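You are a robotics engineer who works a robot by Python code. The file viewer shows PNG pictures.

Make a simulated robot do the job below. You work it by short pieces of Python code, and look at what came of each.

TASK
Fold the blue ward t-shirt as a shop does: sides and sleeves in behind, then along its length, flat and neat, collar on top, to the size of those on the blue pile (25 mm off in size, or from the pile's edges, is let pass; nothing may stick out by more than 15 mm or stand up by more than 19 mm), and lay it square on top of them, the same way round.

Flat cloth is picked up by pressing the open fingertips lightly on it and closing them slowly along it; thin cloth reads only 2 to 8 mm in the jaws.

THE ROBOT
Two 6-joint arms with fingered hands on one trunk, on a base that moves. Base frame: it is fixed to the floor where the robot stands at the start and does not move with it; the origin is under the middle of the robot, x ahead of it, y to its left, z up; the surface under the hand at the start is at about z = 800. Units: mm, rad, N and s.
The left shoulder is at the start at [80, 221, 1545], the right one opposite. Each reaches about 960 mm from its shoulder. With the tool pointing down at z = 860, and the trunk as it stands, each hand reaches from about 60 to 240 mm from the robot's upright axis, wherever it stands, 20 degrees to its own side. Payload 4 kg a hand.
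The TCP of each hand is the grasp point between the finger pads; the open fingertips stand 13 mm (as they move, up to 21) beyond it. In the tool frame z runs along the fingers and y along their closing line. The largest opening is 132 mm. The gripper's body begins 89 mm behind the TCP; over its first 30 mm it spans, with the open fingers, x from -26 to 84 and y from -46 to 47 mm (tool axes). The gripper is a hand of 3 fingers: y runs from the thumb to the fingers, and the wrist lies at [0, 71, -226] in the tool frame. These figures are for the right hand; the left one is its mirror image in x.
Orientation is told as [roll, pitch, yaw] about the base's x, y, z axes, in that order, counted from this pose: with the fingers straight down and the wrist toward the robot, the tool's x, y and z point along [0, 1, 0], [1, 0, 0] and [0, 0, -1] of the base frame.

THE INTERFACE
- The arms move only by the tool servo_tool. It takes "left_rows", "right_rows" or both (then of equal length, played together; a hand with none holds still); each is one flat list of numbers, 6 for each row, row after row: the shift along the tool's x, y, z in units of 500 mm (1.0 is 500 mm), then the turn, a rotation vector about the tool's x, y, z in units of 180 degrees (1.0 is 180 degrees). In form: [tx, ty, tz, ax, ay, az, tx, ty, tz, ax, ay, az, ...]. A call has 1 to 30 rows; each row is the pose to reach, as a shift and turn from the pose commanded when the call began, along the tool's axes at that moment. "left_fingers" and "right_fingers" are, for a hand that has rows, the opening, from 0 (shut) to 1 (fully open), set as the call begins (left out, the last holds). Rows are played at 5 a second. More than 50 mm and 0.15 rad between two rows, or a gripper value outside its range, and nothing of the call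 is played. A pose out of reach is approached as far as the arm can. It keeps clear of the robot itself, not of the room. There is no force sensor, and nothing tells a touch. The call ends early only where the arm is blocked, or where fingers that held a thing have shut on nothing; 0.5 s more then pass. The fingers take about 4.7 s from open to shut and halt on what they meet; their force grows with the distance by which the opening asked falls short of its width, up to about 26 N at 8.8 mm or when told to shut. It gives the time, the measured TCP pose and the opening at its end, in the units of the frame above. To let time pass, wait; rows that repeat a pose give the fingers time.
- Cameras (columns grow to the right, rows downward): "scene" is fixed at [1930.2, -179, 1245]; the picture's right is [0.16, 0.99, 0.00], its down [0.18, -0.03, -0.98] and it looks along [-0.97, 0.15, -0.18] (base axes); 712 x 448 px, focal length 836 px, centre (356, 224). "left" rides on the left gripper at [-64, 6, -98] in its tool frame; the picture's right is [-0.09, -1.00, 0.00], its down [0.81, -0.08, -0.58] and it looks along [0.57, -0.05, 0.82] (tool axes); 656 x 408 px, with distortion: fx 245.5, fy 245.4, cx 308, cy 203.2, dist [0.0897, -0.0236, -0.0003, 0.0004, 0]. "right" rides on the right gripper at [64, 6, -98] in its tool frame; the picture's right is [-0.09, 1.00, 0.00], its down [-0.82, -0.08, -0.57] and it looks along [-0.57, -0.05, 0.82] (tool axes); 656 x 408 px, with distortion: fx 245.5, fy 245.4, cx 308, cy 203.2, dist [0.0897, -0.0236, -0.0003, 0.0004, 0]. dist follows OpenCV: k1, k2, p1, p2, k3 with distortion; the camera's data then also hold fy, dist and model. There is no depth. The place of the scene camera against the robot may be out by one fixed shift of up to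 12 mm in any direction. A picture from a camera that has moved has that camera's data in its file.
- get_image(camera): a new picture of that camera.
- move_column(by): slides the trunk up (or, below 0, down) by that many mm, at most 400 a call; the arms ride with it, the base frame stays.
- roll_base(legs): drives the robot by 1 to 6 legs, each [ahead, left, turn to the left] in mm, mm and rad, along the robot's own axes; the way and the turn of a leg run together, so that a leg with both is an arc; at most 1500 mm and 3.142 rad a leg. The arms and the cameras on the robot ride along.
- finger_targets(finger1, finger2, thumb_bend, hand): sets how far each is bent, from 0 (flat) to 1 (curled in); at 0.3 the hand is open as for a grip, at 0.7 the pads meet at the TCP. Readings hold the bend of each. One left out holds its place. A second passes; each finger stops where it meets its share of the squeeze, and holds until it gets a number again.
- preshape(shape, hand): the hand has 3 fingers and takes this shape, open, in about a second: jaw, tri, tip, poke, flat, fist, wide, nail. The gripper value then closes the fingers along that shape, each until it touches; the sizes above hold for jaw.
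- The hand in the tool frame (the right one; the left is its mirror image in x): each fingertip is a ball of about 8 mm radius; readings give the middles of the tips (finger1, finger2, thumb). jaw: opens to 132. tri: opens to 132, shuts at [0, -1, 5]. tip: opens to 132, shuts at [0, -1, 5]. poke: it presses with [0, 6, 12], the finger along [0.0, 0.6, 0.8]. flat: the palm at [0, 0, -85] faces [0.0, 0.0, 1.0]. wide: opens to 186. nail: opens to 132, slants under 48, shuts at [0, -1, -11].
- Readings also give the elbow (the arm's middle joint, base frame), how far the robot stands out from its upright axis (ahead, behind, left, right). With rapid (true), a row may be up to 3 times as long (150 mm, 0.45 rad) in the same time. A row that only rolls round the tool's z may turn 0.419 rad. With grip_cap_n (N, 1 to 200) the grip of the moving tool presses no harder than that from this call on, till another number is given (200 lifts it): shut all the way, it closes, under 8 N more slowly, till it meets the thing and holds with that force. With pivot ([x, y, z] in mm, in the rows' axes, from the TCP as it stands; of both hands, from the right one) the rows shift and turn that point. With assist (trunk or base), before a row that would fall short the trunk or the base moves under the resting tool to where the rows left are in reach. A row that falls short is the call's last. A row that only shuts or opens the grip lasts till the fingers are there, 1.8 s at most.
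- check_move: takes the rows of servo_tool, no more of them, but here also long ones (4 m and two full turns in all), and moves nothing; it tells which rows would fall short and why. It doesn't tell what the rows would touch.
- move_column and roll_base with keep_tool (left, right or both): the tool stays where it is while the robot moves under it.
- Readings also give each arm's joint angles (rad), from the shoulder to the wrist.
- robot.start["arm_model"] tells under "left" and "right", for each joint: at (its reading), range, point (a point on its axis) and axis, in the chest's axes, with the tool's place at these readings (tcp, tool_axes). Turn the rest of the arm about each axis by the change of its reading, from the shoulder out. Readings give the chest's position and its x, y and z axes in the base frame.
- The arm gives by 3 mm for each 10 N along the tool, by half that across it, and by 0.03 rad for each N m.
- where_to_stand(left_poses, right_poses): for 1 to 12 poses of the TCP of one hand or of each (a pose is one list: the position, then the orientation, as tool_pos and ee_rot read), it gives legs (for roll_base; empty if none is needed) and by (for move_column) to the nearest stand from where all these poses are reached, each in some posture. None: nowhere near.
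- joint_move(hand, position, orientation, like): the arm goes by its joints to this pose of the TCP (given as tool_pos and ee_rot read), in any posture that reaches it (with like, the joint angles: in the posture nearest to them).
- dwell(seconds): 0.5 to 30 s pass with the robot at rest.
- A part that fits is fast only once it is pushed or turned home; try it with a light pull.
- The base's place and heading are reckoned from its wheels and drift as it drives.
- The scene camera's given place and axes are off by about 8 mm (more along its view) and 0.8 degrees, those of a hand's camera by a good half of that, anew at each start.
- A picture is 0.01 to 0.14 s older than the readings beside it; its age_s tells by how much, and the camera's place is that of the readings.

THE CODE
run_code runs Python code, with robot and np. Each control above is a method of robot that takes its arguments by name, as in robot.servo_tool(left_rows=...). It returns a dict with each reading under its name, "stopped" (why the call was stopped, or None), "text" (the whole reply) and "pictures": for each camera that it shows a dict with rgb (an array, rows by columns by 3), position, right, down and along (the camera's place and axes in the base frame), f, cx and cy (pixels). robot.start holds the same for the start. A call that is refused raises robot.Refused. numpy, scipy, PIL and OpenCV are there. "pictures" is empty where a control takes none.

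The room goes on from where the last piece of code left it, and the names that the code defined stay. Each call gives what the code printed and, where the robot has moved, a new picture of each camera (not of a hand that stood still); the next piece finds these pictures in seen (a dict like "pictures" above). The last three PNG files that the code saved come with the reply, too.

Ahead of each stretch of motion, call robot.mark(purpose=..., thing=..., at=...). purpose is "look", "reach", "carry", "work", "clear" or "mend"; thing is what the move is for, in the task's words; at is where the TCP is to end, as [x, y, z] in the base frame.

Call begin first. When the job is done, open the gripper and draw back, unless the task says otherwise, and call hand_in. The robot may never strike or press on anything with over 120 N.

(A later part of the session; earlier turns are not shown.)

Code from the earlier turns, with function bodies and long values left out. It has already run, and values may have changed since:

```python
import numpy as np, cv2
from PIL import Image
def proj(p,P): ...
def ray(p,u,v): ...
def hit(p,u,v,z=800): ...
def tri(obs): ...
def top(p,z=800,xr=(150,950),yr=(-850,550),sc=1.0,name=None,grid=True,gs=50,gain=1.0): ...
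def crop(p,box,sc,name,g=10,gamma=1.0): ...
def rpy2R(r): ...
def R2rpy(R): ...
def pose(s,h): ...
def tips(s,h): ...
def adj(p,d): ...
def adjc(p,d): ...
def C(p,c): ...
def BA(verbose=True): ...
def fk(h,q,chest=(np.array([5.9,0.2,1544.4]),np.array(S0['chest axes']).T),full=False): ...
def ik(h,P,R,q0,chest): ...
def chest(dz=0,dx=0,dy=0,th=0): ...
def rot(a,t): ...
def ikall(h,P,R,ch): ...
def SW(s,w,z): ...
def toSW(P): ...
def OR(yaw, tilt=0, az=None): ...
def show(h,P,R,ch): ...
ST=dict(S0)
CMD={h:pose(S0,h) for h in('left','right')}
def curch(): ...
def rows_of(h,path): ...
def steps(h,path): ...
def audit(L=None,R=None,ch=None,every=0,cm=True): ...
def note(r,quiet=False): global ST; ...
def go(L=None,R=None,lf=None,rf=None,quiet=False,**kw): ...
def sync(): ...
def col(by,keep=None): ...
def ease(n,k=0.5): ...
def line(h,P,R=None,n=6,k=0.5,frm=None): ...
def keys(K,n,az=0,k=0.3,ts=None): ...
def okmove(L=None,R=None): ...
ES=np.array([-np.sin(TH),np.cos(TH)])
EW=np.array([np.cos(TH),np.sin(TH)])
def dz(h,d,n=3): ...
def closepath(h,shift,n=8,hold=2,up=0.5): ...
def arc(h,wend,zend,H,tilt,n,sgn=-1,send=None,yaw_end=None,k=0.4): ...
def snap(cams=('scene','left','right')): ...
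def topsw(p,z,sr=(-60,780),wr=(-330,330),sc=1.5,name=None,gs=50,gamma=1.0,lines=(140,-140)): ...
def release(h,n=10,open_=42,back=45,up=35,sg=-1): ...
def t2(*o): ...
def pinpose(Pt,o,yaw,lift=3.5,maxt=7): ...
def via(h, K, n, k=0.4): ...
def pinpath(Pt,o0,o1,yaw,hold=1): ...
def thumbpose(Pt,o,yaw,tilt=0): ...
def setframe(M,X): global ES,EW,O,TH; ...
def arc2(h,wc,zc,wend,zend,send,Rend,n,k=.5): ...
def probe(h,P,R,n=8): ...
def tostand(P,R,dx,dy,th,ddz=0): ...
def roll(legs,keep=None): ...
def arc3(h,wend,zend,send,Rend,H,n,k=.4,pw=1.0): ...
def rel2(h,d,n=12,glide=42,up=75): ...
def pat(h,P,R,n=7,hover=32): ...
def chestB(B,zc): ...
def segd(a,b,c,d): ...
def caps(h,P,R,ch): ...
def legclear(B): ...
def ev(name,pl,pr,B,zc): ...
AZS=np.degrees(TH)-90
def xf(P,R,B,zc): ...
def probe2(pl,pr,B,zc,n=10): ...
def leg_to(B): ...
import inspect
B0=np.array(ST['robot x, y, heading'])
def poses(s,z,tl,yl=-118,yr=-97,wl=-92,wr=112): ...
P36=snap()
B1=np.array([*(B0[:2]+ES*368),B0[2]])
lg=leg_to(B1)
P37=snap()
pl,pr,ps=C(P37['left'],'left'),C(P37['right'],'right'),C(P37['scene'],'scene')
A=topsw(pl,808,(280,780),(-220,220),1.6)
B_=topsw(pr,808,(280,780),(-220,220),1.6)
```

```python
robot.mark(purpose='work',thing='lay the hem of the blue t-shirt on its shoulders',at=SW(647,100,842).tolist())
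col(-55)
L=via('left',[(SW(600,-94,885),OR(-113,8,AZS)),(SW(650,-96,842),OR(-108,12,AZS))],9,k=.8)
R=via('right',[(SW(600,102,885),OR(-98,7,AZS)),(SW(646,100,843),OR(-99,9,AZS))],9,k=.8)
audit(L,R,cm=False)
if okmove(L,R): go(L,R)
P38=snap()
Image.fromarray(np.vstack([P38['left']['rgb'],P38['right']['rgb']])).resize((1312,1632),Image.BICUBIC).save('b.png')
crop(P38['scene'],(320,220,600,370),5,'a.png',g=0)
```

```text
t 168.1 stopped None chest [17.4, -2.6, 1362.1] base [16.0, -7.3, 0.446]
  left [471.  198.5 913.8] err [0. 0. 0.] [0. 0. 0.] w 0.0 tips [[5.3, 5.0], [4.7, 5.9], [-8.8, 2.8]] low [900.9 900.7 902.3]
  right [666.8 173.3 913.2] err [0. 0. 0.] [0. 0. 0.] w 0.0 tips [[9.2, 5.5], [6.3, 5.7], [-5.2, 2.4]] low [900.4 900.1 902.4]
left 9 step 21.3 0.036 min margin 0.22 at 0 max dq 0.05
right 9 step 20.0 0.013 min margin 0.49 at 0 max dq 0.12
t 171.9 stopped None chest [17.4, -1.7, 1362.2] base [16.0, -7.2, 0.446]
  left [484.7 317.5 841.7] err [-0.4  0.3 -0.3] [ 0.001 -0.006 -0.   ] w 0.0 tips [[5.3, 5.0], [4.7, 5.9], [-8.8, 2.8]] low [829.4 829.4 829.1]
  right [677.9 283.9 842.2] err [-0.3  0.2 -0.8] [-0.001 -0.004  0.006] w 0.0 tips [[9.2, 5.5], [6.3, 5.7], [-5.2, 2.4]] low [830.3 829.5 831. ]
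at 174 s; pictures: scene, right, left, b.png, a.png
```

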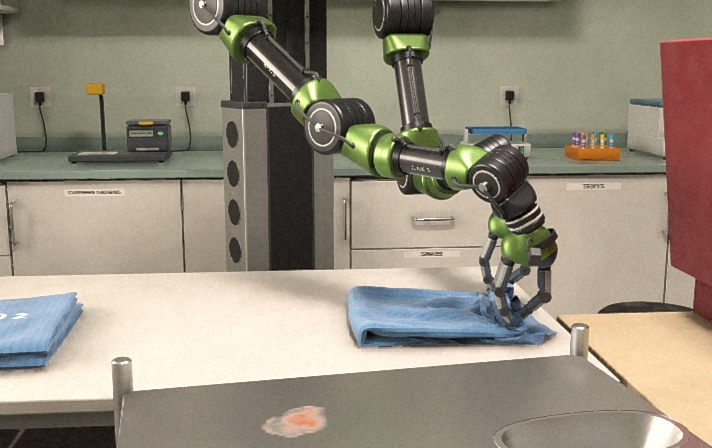

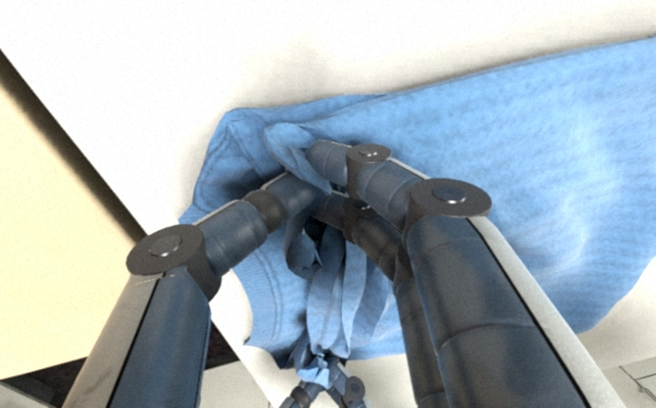

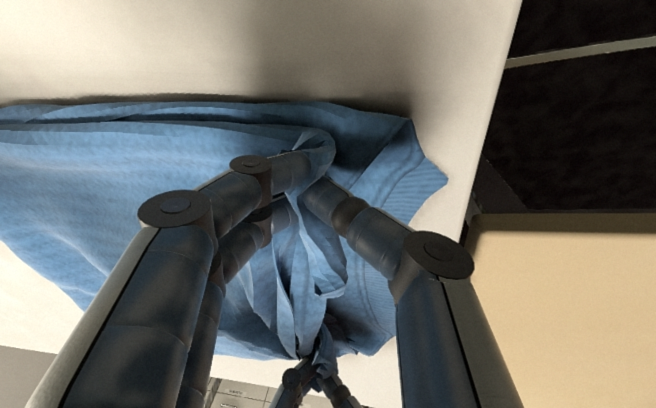

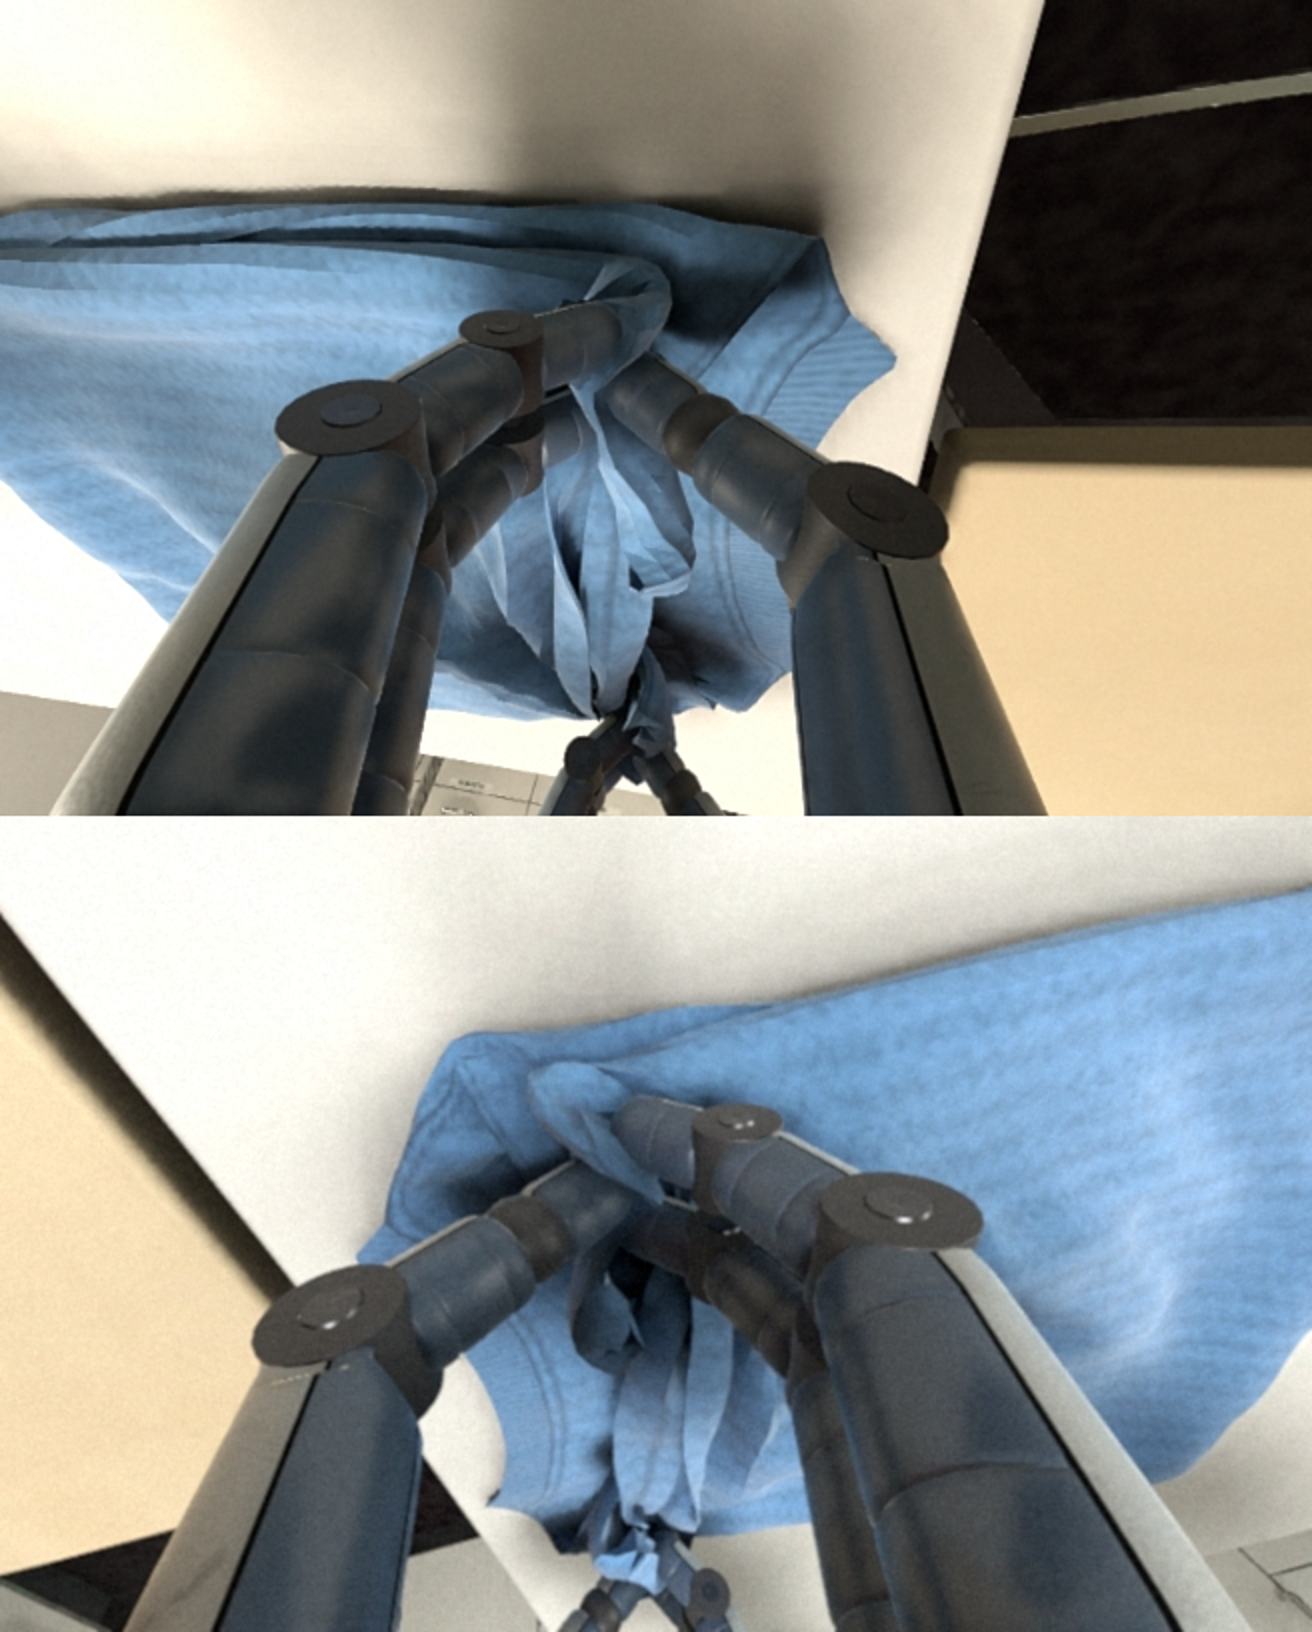

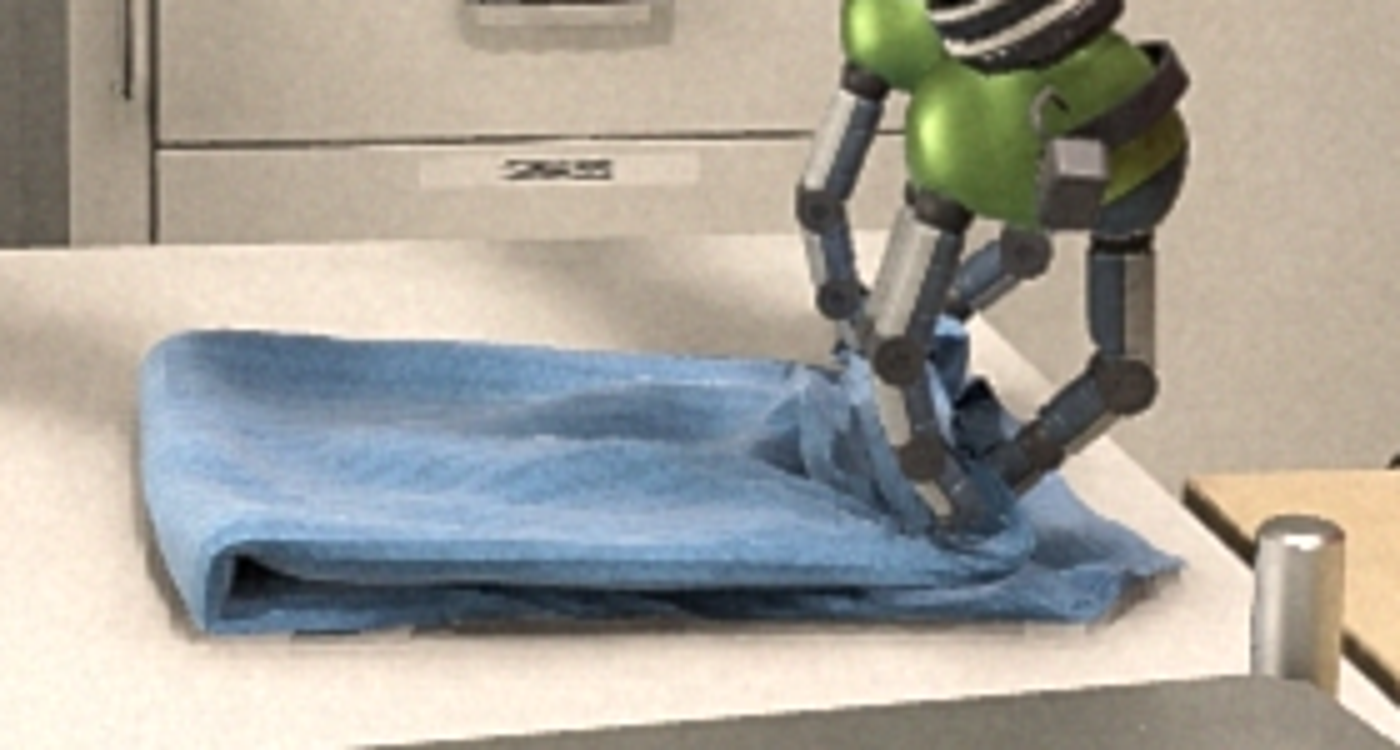

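```python
pl,pr,ps=C(P38['left'],'left'),C(P38['right'],'right'),C(P38['scene'],'scene')
def onw(p,u,v,w):
    d=ray(p,u,v);o=p['position'];t=(w-toSW(o[:2])[1])/(d[:2]@EW);X=o+d*t;return np.round([*toSW(X[:2]),X[2]],1)
for nm,p,uv,w in[('old apex far',C(P37['scene'],'scene'),(337,343),138),('bottom far',ps,(361,346),136),('top far',ps,(363,329),136),('wall far',ps,(361,338),136),('near wall',ps,(348,296),-125),('near top',ps,(356,286),-125),('hook far',ps,(526,328),120),('sh far',ps,(541,343),128),('tip',ps,(556,334),66),('tip old',C(P37['scene'],'scene'),(555,333),66)]:
    print(nm,onw(p,*uv,w))
for h in('left','right'): print(h,[proj(ps,t).round(1) for t in tips(ST,h)])
for nm,p,uv,z in[('sh near',pl,(411,119),808),('tip near',pl,(448,180),804),('hook near',pl,(335,145),835),('hook far',pr,(264,135),835),('sh far',pr,(232,110),812),('tip far',pr,(178,221),804)]:
    print(nm,toSW(hit(p,*uv,z)[:2]).round(1))
crop(P38['left'],(210,110,420,408),5,'a.png',g=20,gamma=0.7)
crop(P38['right'],(230,110,440,408),5,'b.png',g=20,gamma=0.9)
```

```text
old apex far [352.7 138.  807.6]
bottom far [391.2 136.  801.7]
top far [394.4 136.  830.2]
wall far [391.2 136.  815.2]
near wall [ 370.  -125.   812.2]
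near top [ 385.3 -125.   831.9]
hook far [659.5 120.  826. ]
sh far [683.1 128.  803.2]
tip [722.7  66.  798. ]
tip old [721.   66.  799.7]
left [array([493.8, 285.1]), array([494.2, 288.4]), array([501.6, 287. ])]
right [array([510.9, 319.3]), array([509.8, 315.4]), array([518.5, 316.7])]
sh near [ 698.5 -119.6]
tip near [723.3 -84.8]
hook near [ 665.7 -117.8]
hook far [659.8 125.9]
sh far [673.5 132. ]
tip far [724.9  68.4]
at 174 s; pictures: a.png, b.png
```

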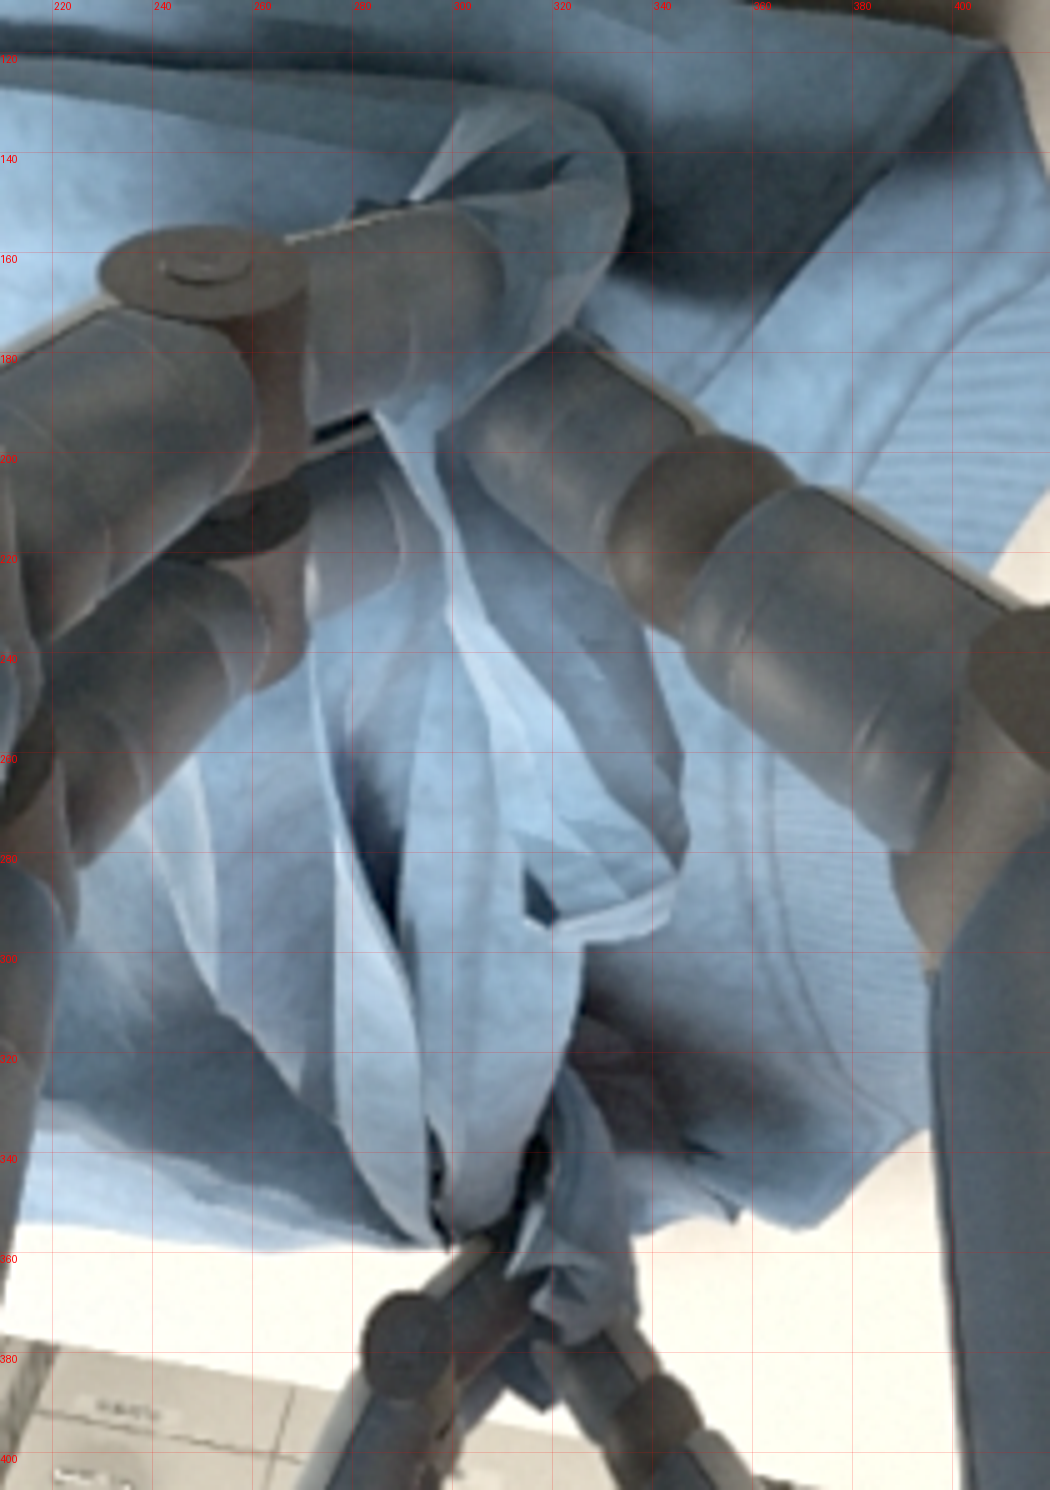

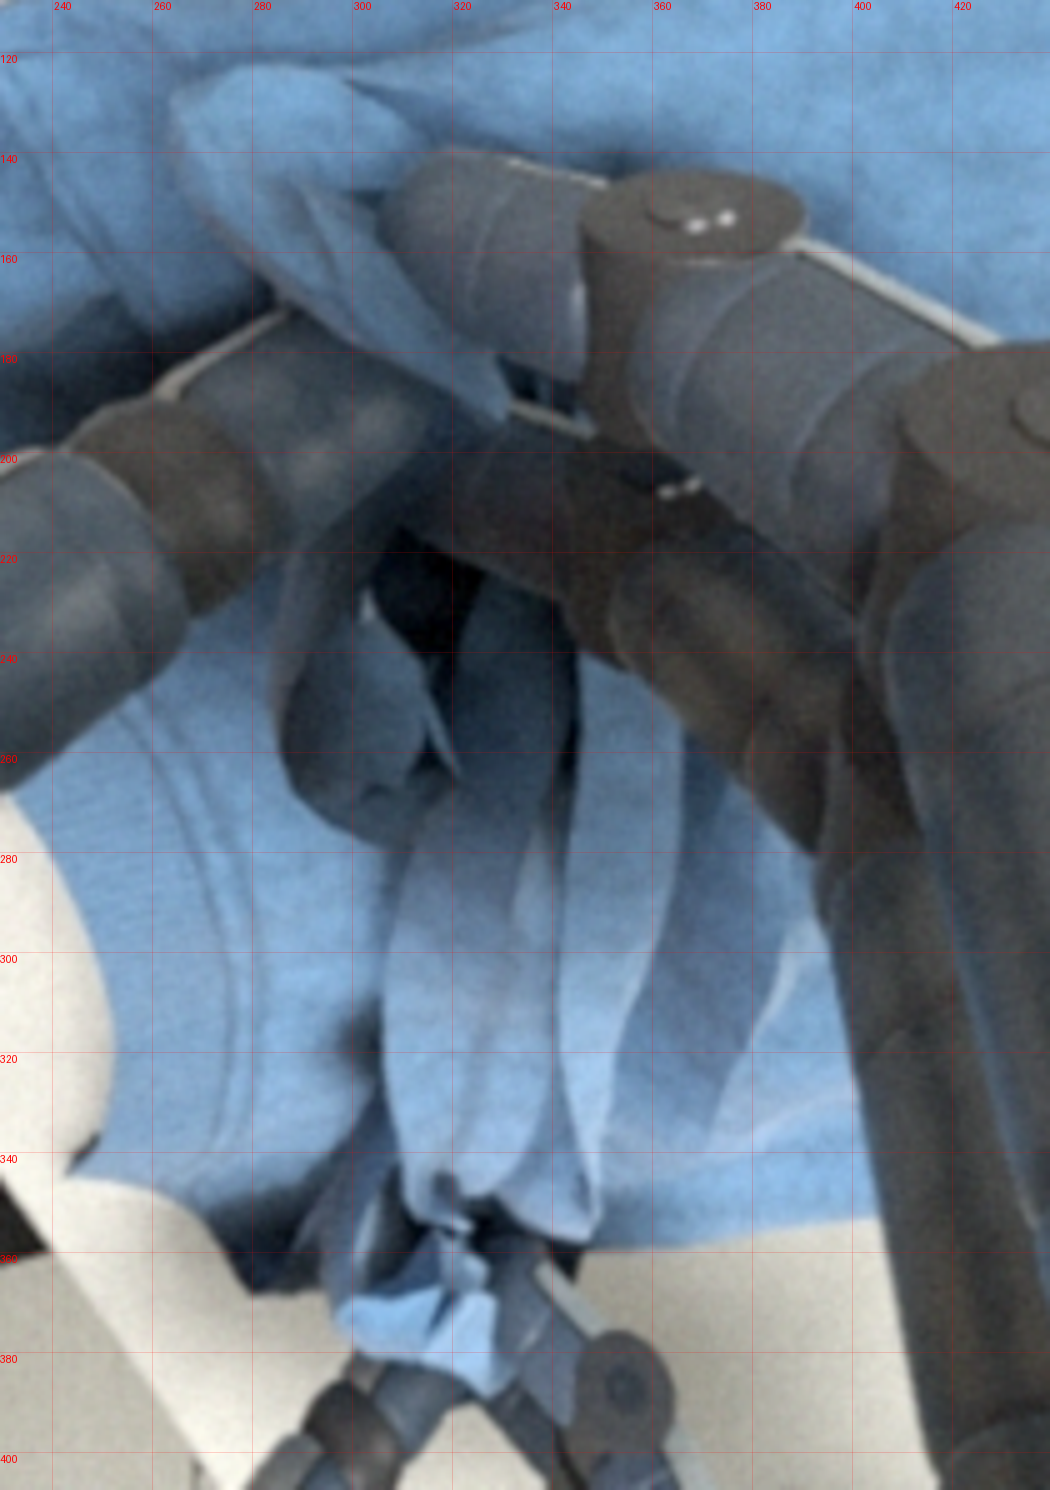

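```python
robot.mark(purpose='work',thing='ease the fold of the blue t-shirt back',at=SW(607,101,848).tolist())
L=via('left',[(SW(636,-97,853),OR(-108,13,AZS)),(SW(625,-97,850),OR(-108,15,AZS))],5,k=.8)
R=via('right',[(SW(624,101,856),OR(-99,12,AZS)),(SW(607,101,851),OR(-99,15,AZS))],5,k=.8)
audit(L,R,cm=False)
if okmove(L,R): go(L,R)
P39=snap()
Image.fromarray(np.vstack([P39['left']['rgb'],P39['right']['rgb']])).resize((1312,1632),Image.BICUBIC).save('b.png')
crop(P39['scene'],(320,220,600,370),5,'a.png',g=10)
```

```text
left 5 step 7.5 0.021 min margin 0.34 at 4 max dq 0.02
right 5 step 10.9 0.030 min margin 0.63 at 4 max dq 0.06
t 176.6 stopped None chest [17.4, -1.7, 1362.2] base [16.0, -7.2, 0.446]
  left [479.2 292.4 849.7] err [-1.1 -0.3 -0.3] [-0.003  0.002  0.   ] w 0.0 tips [[5.3, 5.0], [4.7, 5.9], [-8.8, 2.8]] low [837.8 837.7 836.7]
  right [673.1 244.4 849.7] err [-0.2 -0.6 -1.3] [-0.    -0.001 -0.002] w 0.0 tips [[9.2, 5.5], [6.3, 5.7], [-5.2, 2.4]] low [838.8 837.8 838. ]
at 177 s; pictures: scene, right, left, b.png, a.png
```

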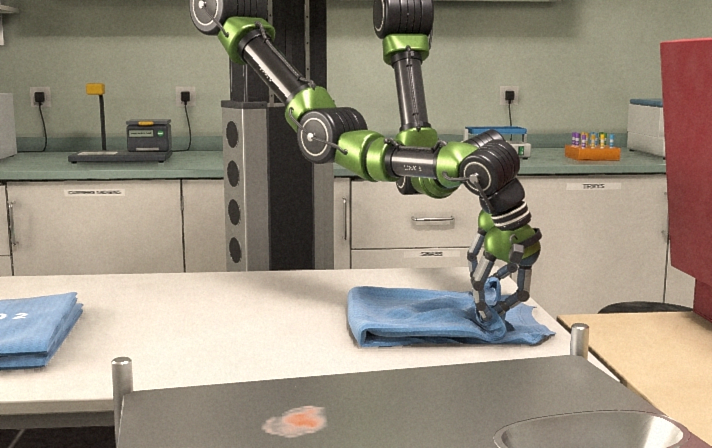

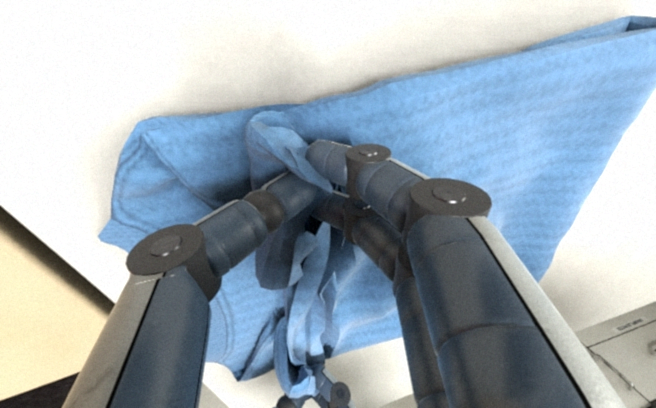

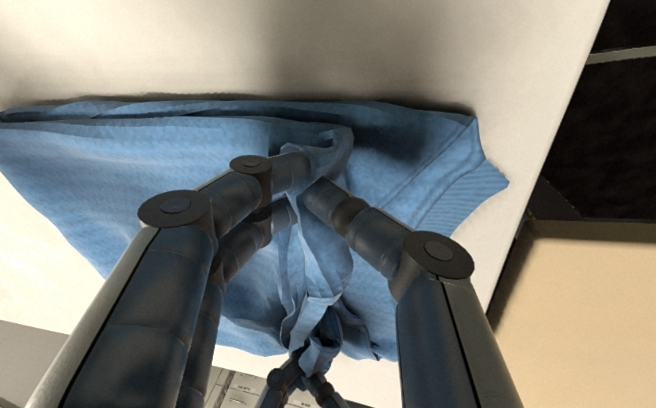

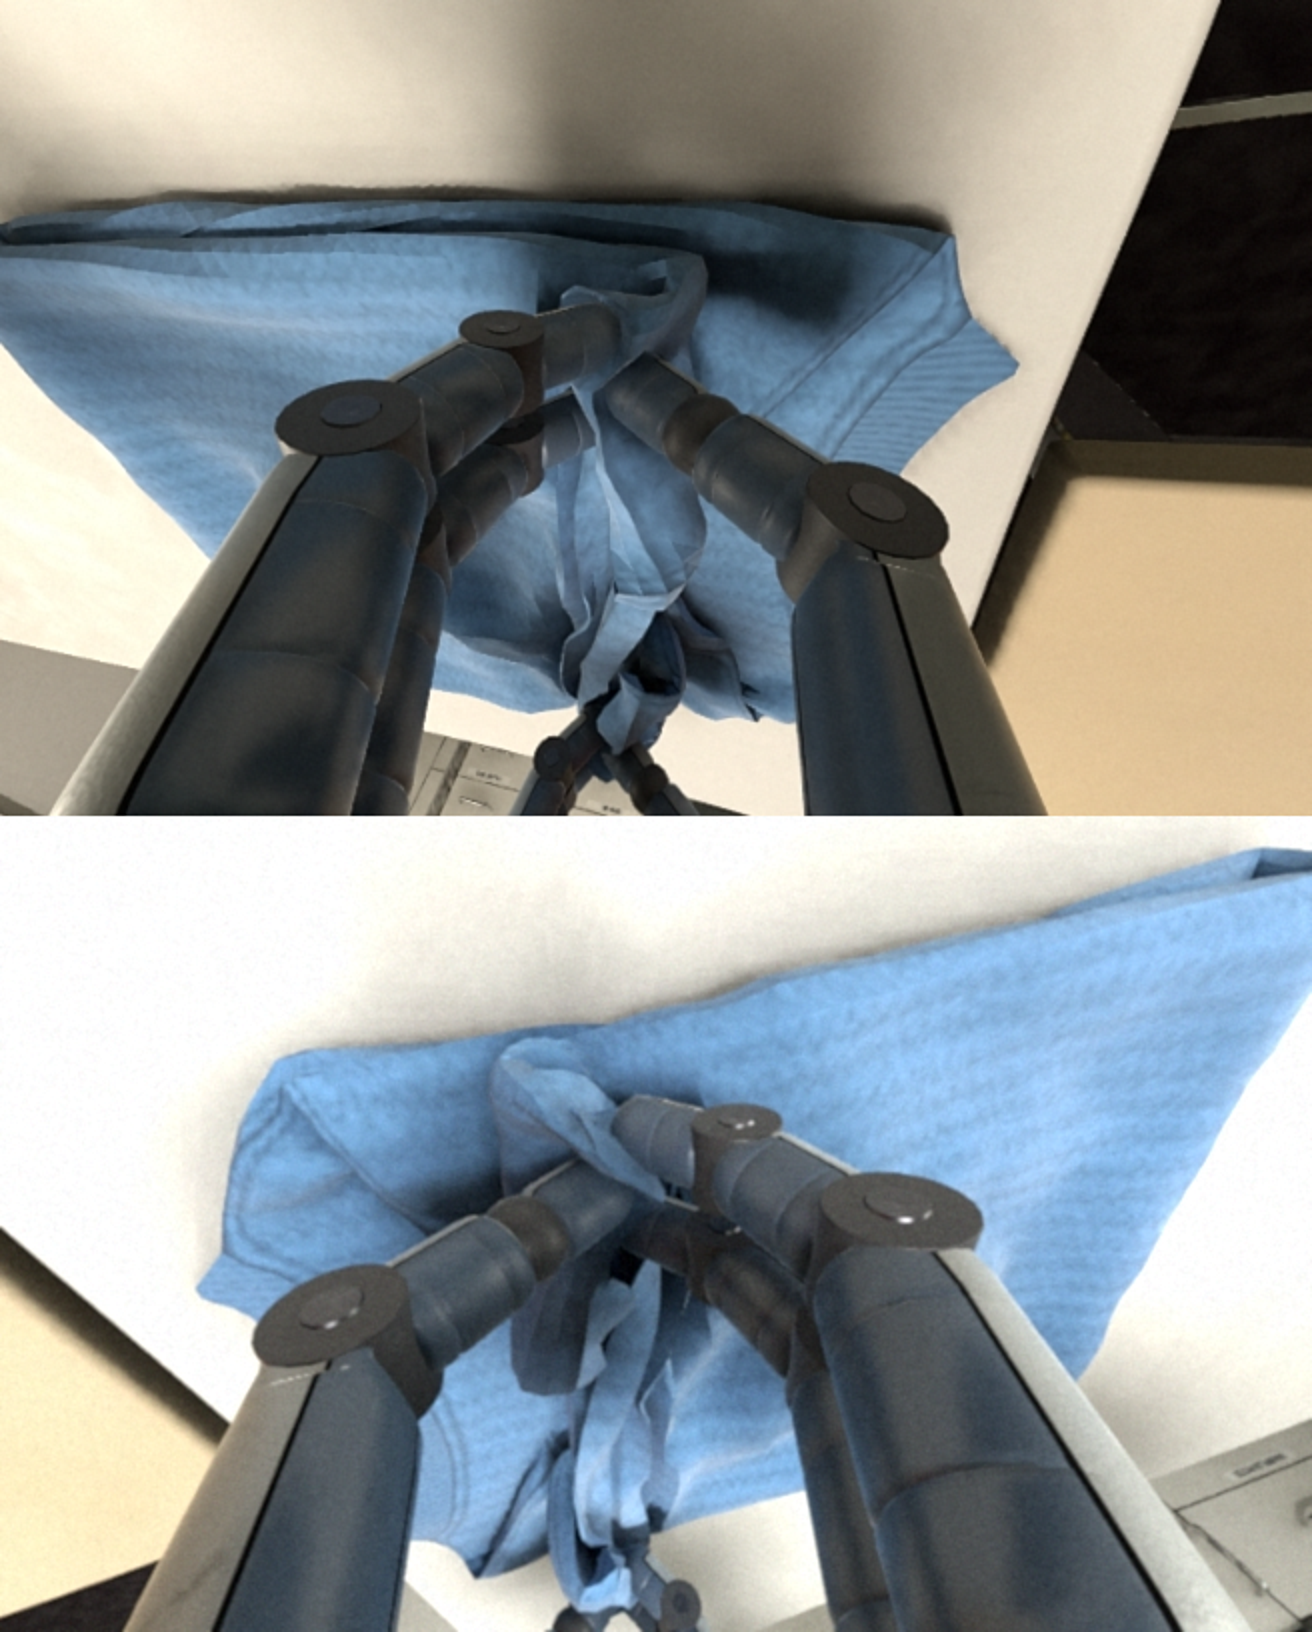

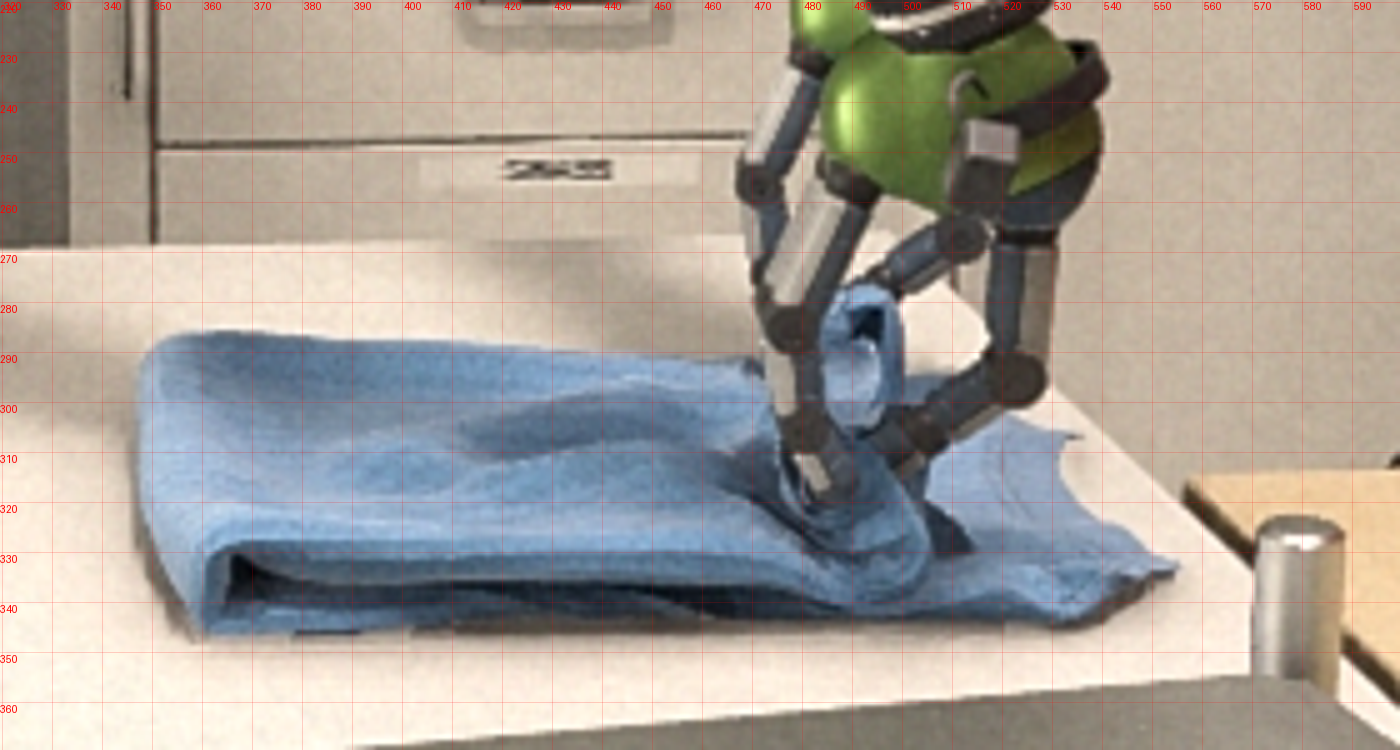

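```python
pl,pr,ps=C(P39['left'],'left'),C(P39['right'],'right'),C(P39['scene'],'scene')
A=topsw(pl,825,(300,760),(-200,200),1.7);B_=topsw(pr,825,(300,760),(-200,200),1.7)
Image.fromarray(np.hstack([np.array(A),np.array(B_)])).save('c.png')
crop(P39['right'],(480,0,656,300),4,'a.png',g=20,gamma=1.2)
for z in(802,815,830):
    print(z,'scene',[toSW(hit(ps,*uv,z)[:2]).round() for uv in[(347,297),(347,310),(347.5,322),(351,335),(356,343),(360,346)]])
# pile, for comparison
crop(P36['left'],(0,140,240,330),5,'b.png',g=20,gamma=0.8)
```

```text
802 scene [array([ 368., -155.]), array([368., -66.]), array([369.,   8.]), array([375.,  81.]), array([383., 122.]), array([390., 137.])]
815 scene [array([ 368., -108.]), array([368., -22.]), array([369.,  50.]), array([375., 120.]), array([383., 160.]), array([389., 175.])]
830 scene [array([368., -55.]), array([368.,  29.]), array([369.,  98.]), array([375., 166.]), array([383., 204.]), array([389., 218.])]
at 177 s; pictures: c.png, a.png, b.png
```

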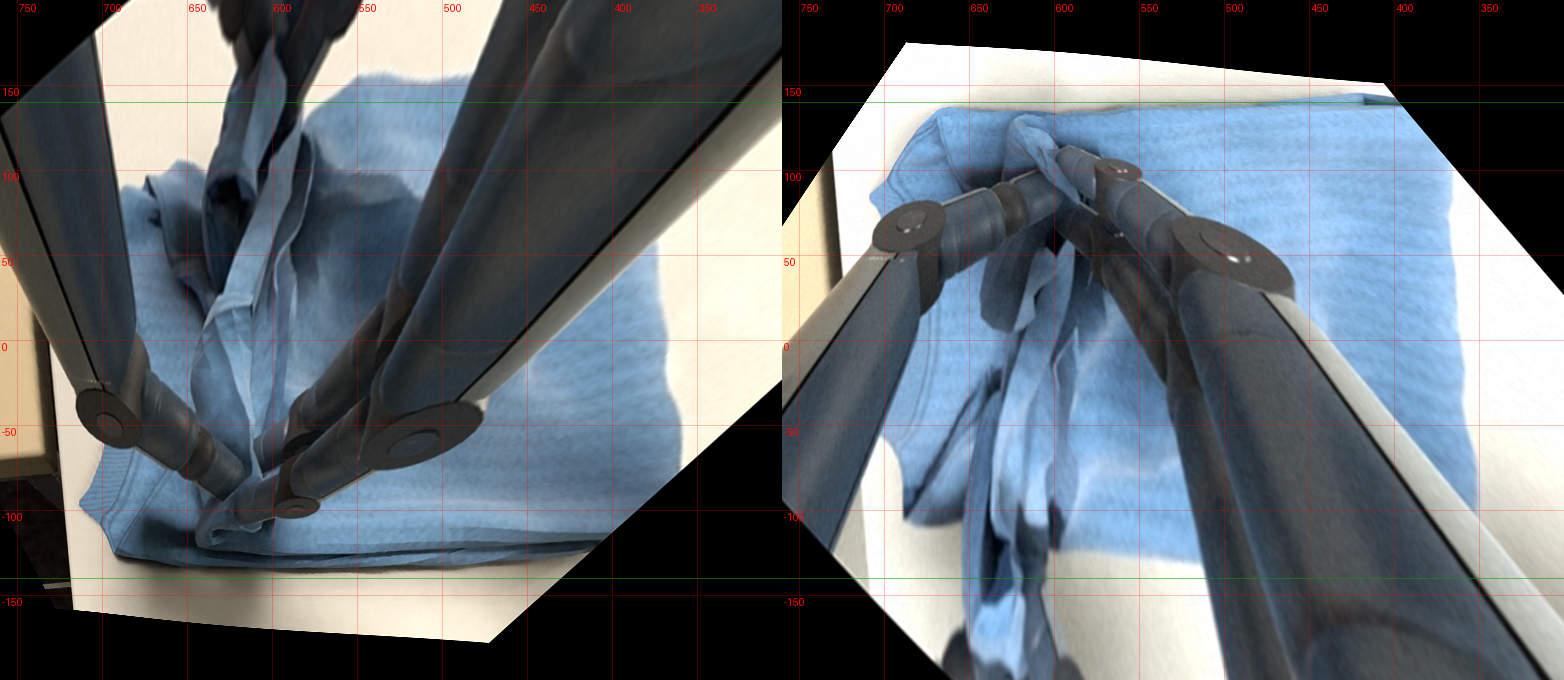

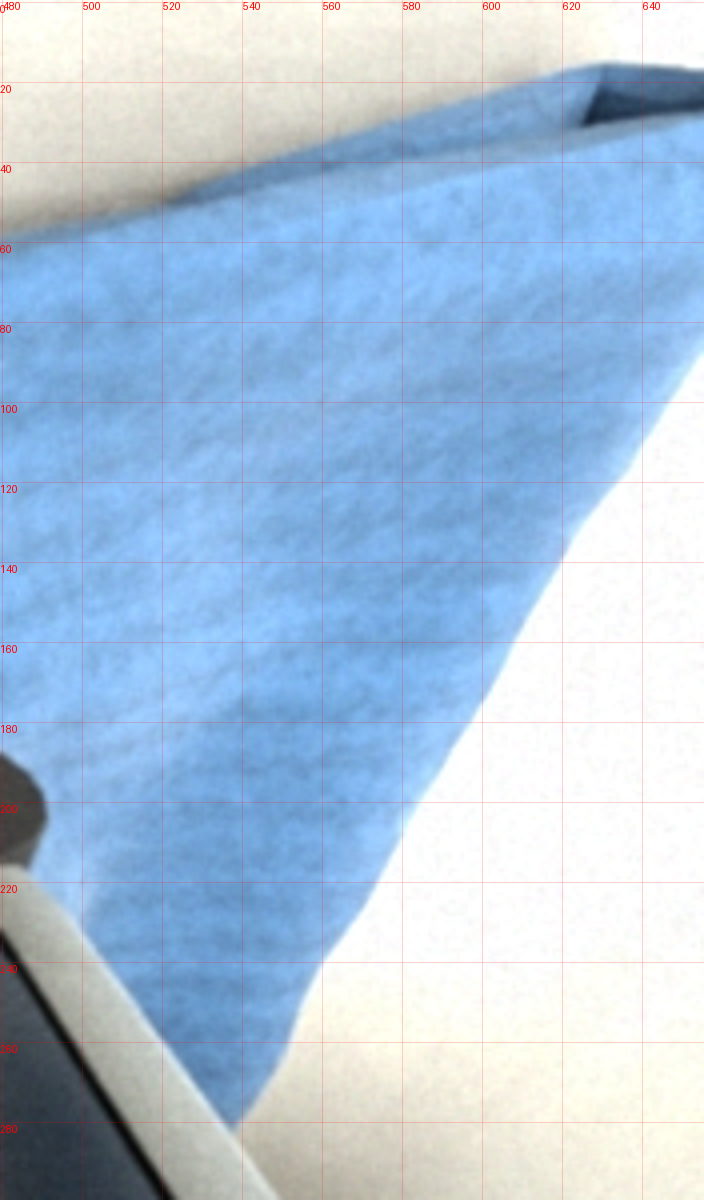

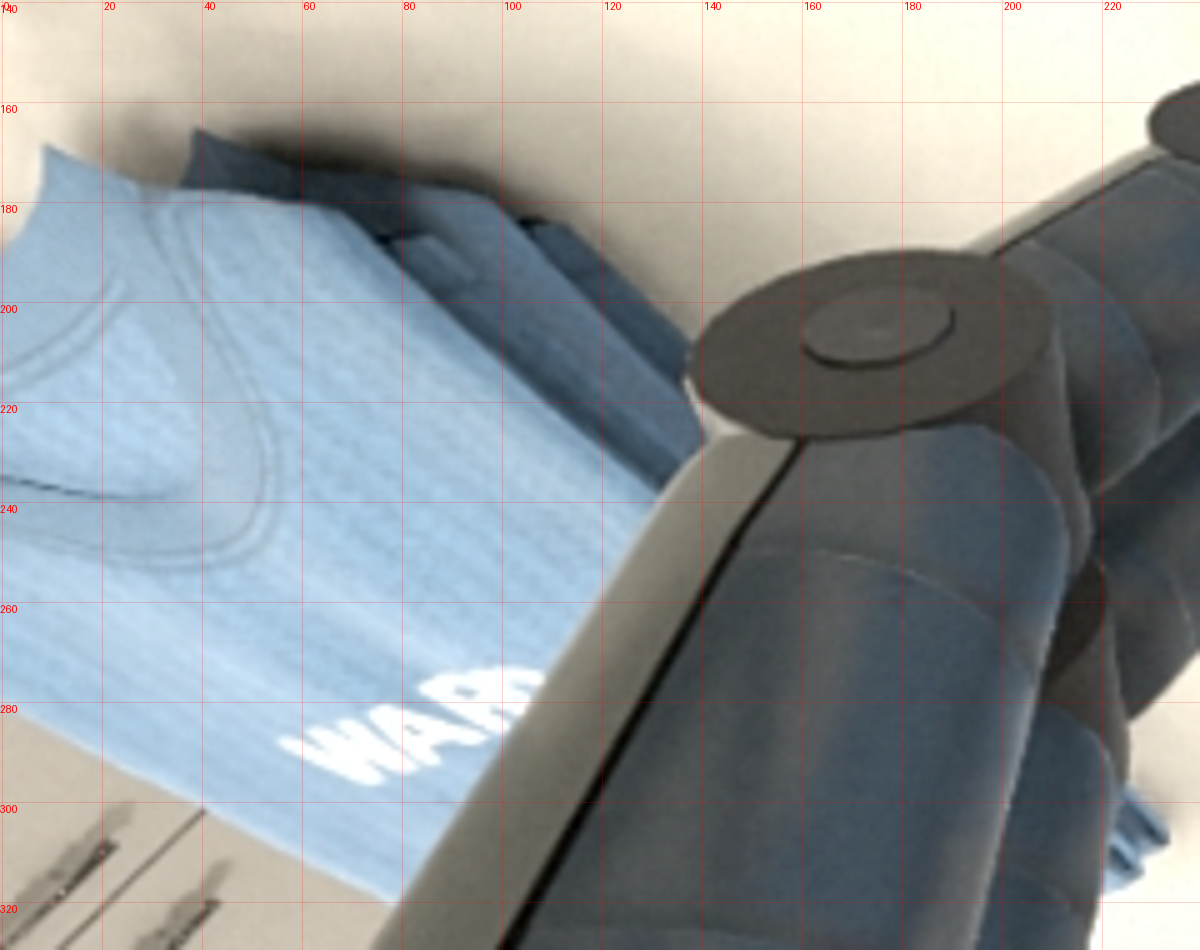

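```python
robot.mark(purpose='work',thing='lay the hem of the blue t-shirt on its shoulders',at=SW(628,101,838).tolist())
L=line('left',SW(640,-97,838),OR(-106,12,AZS),n=3,k=.3);R=line('right',SW(628,101,838),OR(-99,12,AZS),n=3,k=.3)
sav=dict(CMD);CMD['left']=L[-1];CMD['right']=R[-1]
L2=via('left',[(SW(660,-97,833),OR(-105,7,AZS)),(SW(700,-97,831),OR(-104,-3,AZS)),(SW(716,-97,838),OR(-104,-7,AZS)),(SW(700,-97,890),OR(-106,-7,AZS))],16,k=.3)
R2=via('right',[(SW(650,101,833),OR(-99,7,AZS)),(SW(696,101,831),OR(-100,-5,AZS)),(SW(712,101,838),OR(-101,-9,AZS)),(SW(696,101,890),OR(-101,-9,AZS))],16,k=.3)
CMD.update(sav)
audit(L+L2,R+R2,cm=False)
print([ (round(toSW(p[:2])[0]),round(p[2])) for p,_ in R2])
if okmove(L+L2,R+R2):
    go(L,R)
    robot.mark(purpose='clear',thing='hem of the blue t-shirt',at=SW(696,101,890).tolist())
    go(L2,R2,lf=22,rf=22)
P40=snap()
Image.fromarray(np.vstack([P40['left']['rgb'],P40['right']['rgb']])).resize((1312,1632),Image.BICUBIC).save('b.png')
crop(P40['scene'],(320,220,600,370),5,'a.png',g=0)
```

```text
left 19 step 11.8 0.040 min margin 0.35 at 0 max dq 0.04
right 19 step 11.7 0.042 min margin 0.50 at 11 max dq 0.06
[(635, 836), (643, 834), (651, 833), (659, 832), (668, 832), (677, 831), (686, 831), (695, 831), (706, 833), (712, 839), (712, 845), (711, 853), (709, 862), (706, 871), (701, 881), (696, 890)]
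t 178.0 stopped None chest [17.3, -1.7, 1362.2] base [16.0, -7.3, 0.446]
  left [481.7 307.5 837.4] err [-0.9 -0.  -0.6] [-0.004 -0.003 -0.   ] w 0.0 tips [[5.3, 5.0], [4.7, 5.9], [-8.8, 2.8]] low [825.3 825.  824.8]
  right [676.1 266.  837. ] err [-0.4  0.2 -1. ] [-0.002 -0.001 -0.002] w 0.0 tips [[9.2, 5.5], [6.3, 5.7], [-5.2, 2.4]] low [825.6 824.7 825.6]
t 182.7 stopped None chest [17.5, -1.6, 1362.2] base [16.0, -7.2, 0.446]
  left [491.3 366.7 889.2] err [-0.3 -0.1 -0.8] [-0.003 -0.003  0.003] w 23.1 tips [[19.7, 4.9], [18.6, 4.6], [-20.1, 4.4]] low [874.1 874.3 879.2]
  right [686.2 332.5 888.8] err [-0.6 -0.5 -1.2] [ 0.     0.001 -0.002] w 21.4 tips [[19.6, 4.9], [19.8, 6.1], [-19.9, 4.7]] low [872.8 871.8 879.3]
at 183 s; pictures: scene, right, left, b.png, a.png
```

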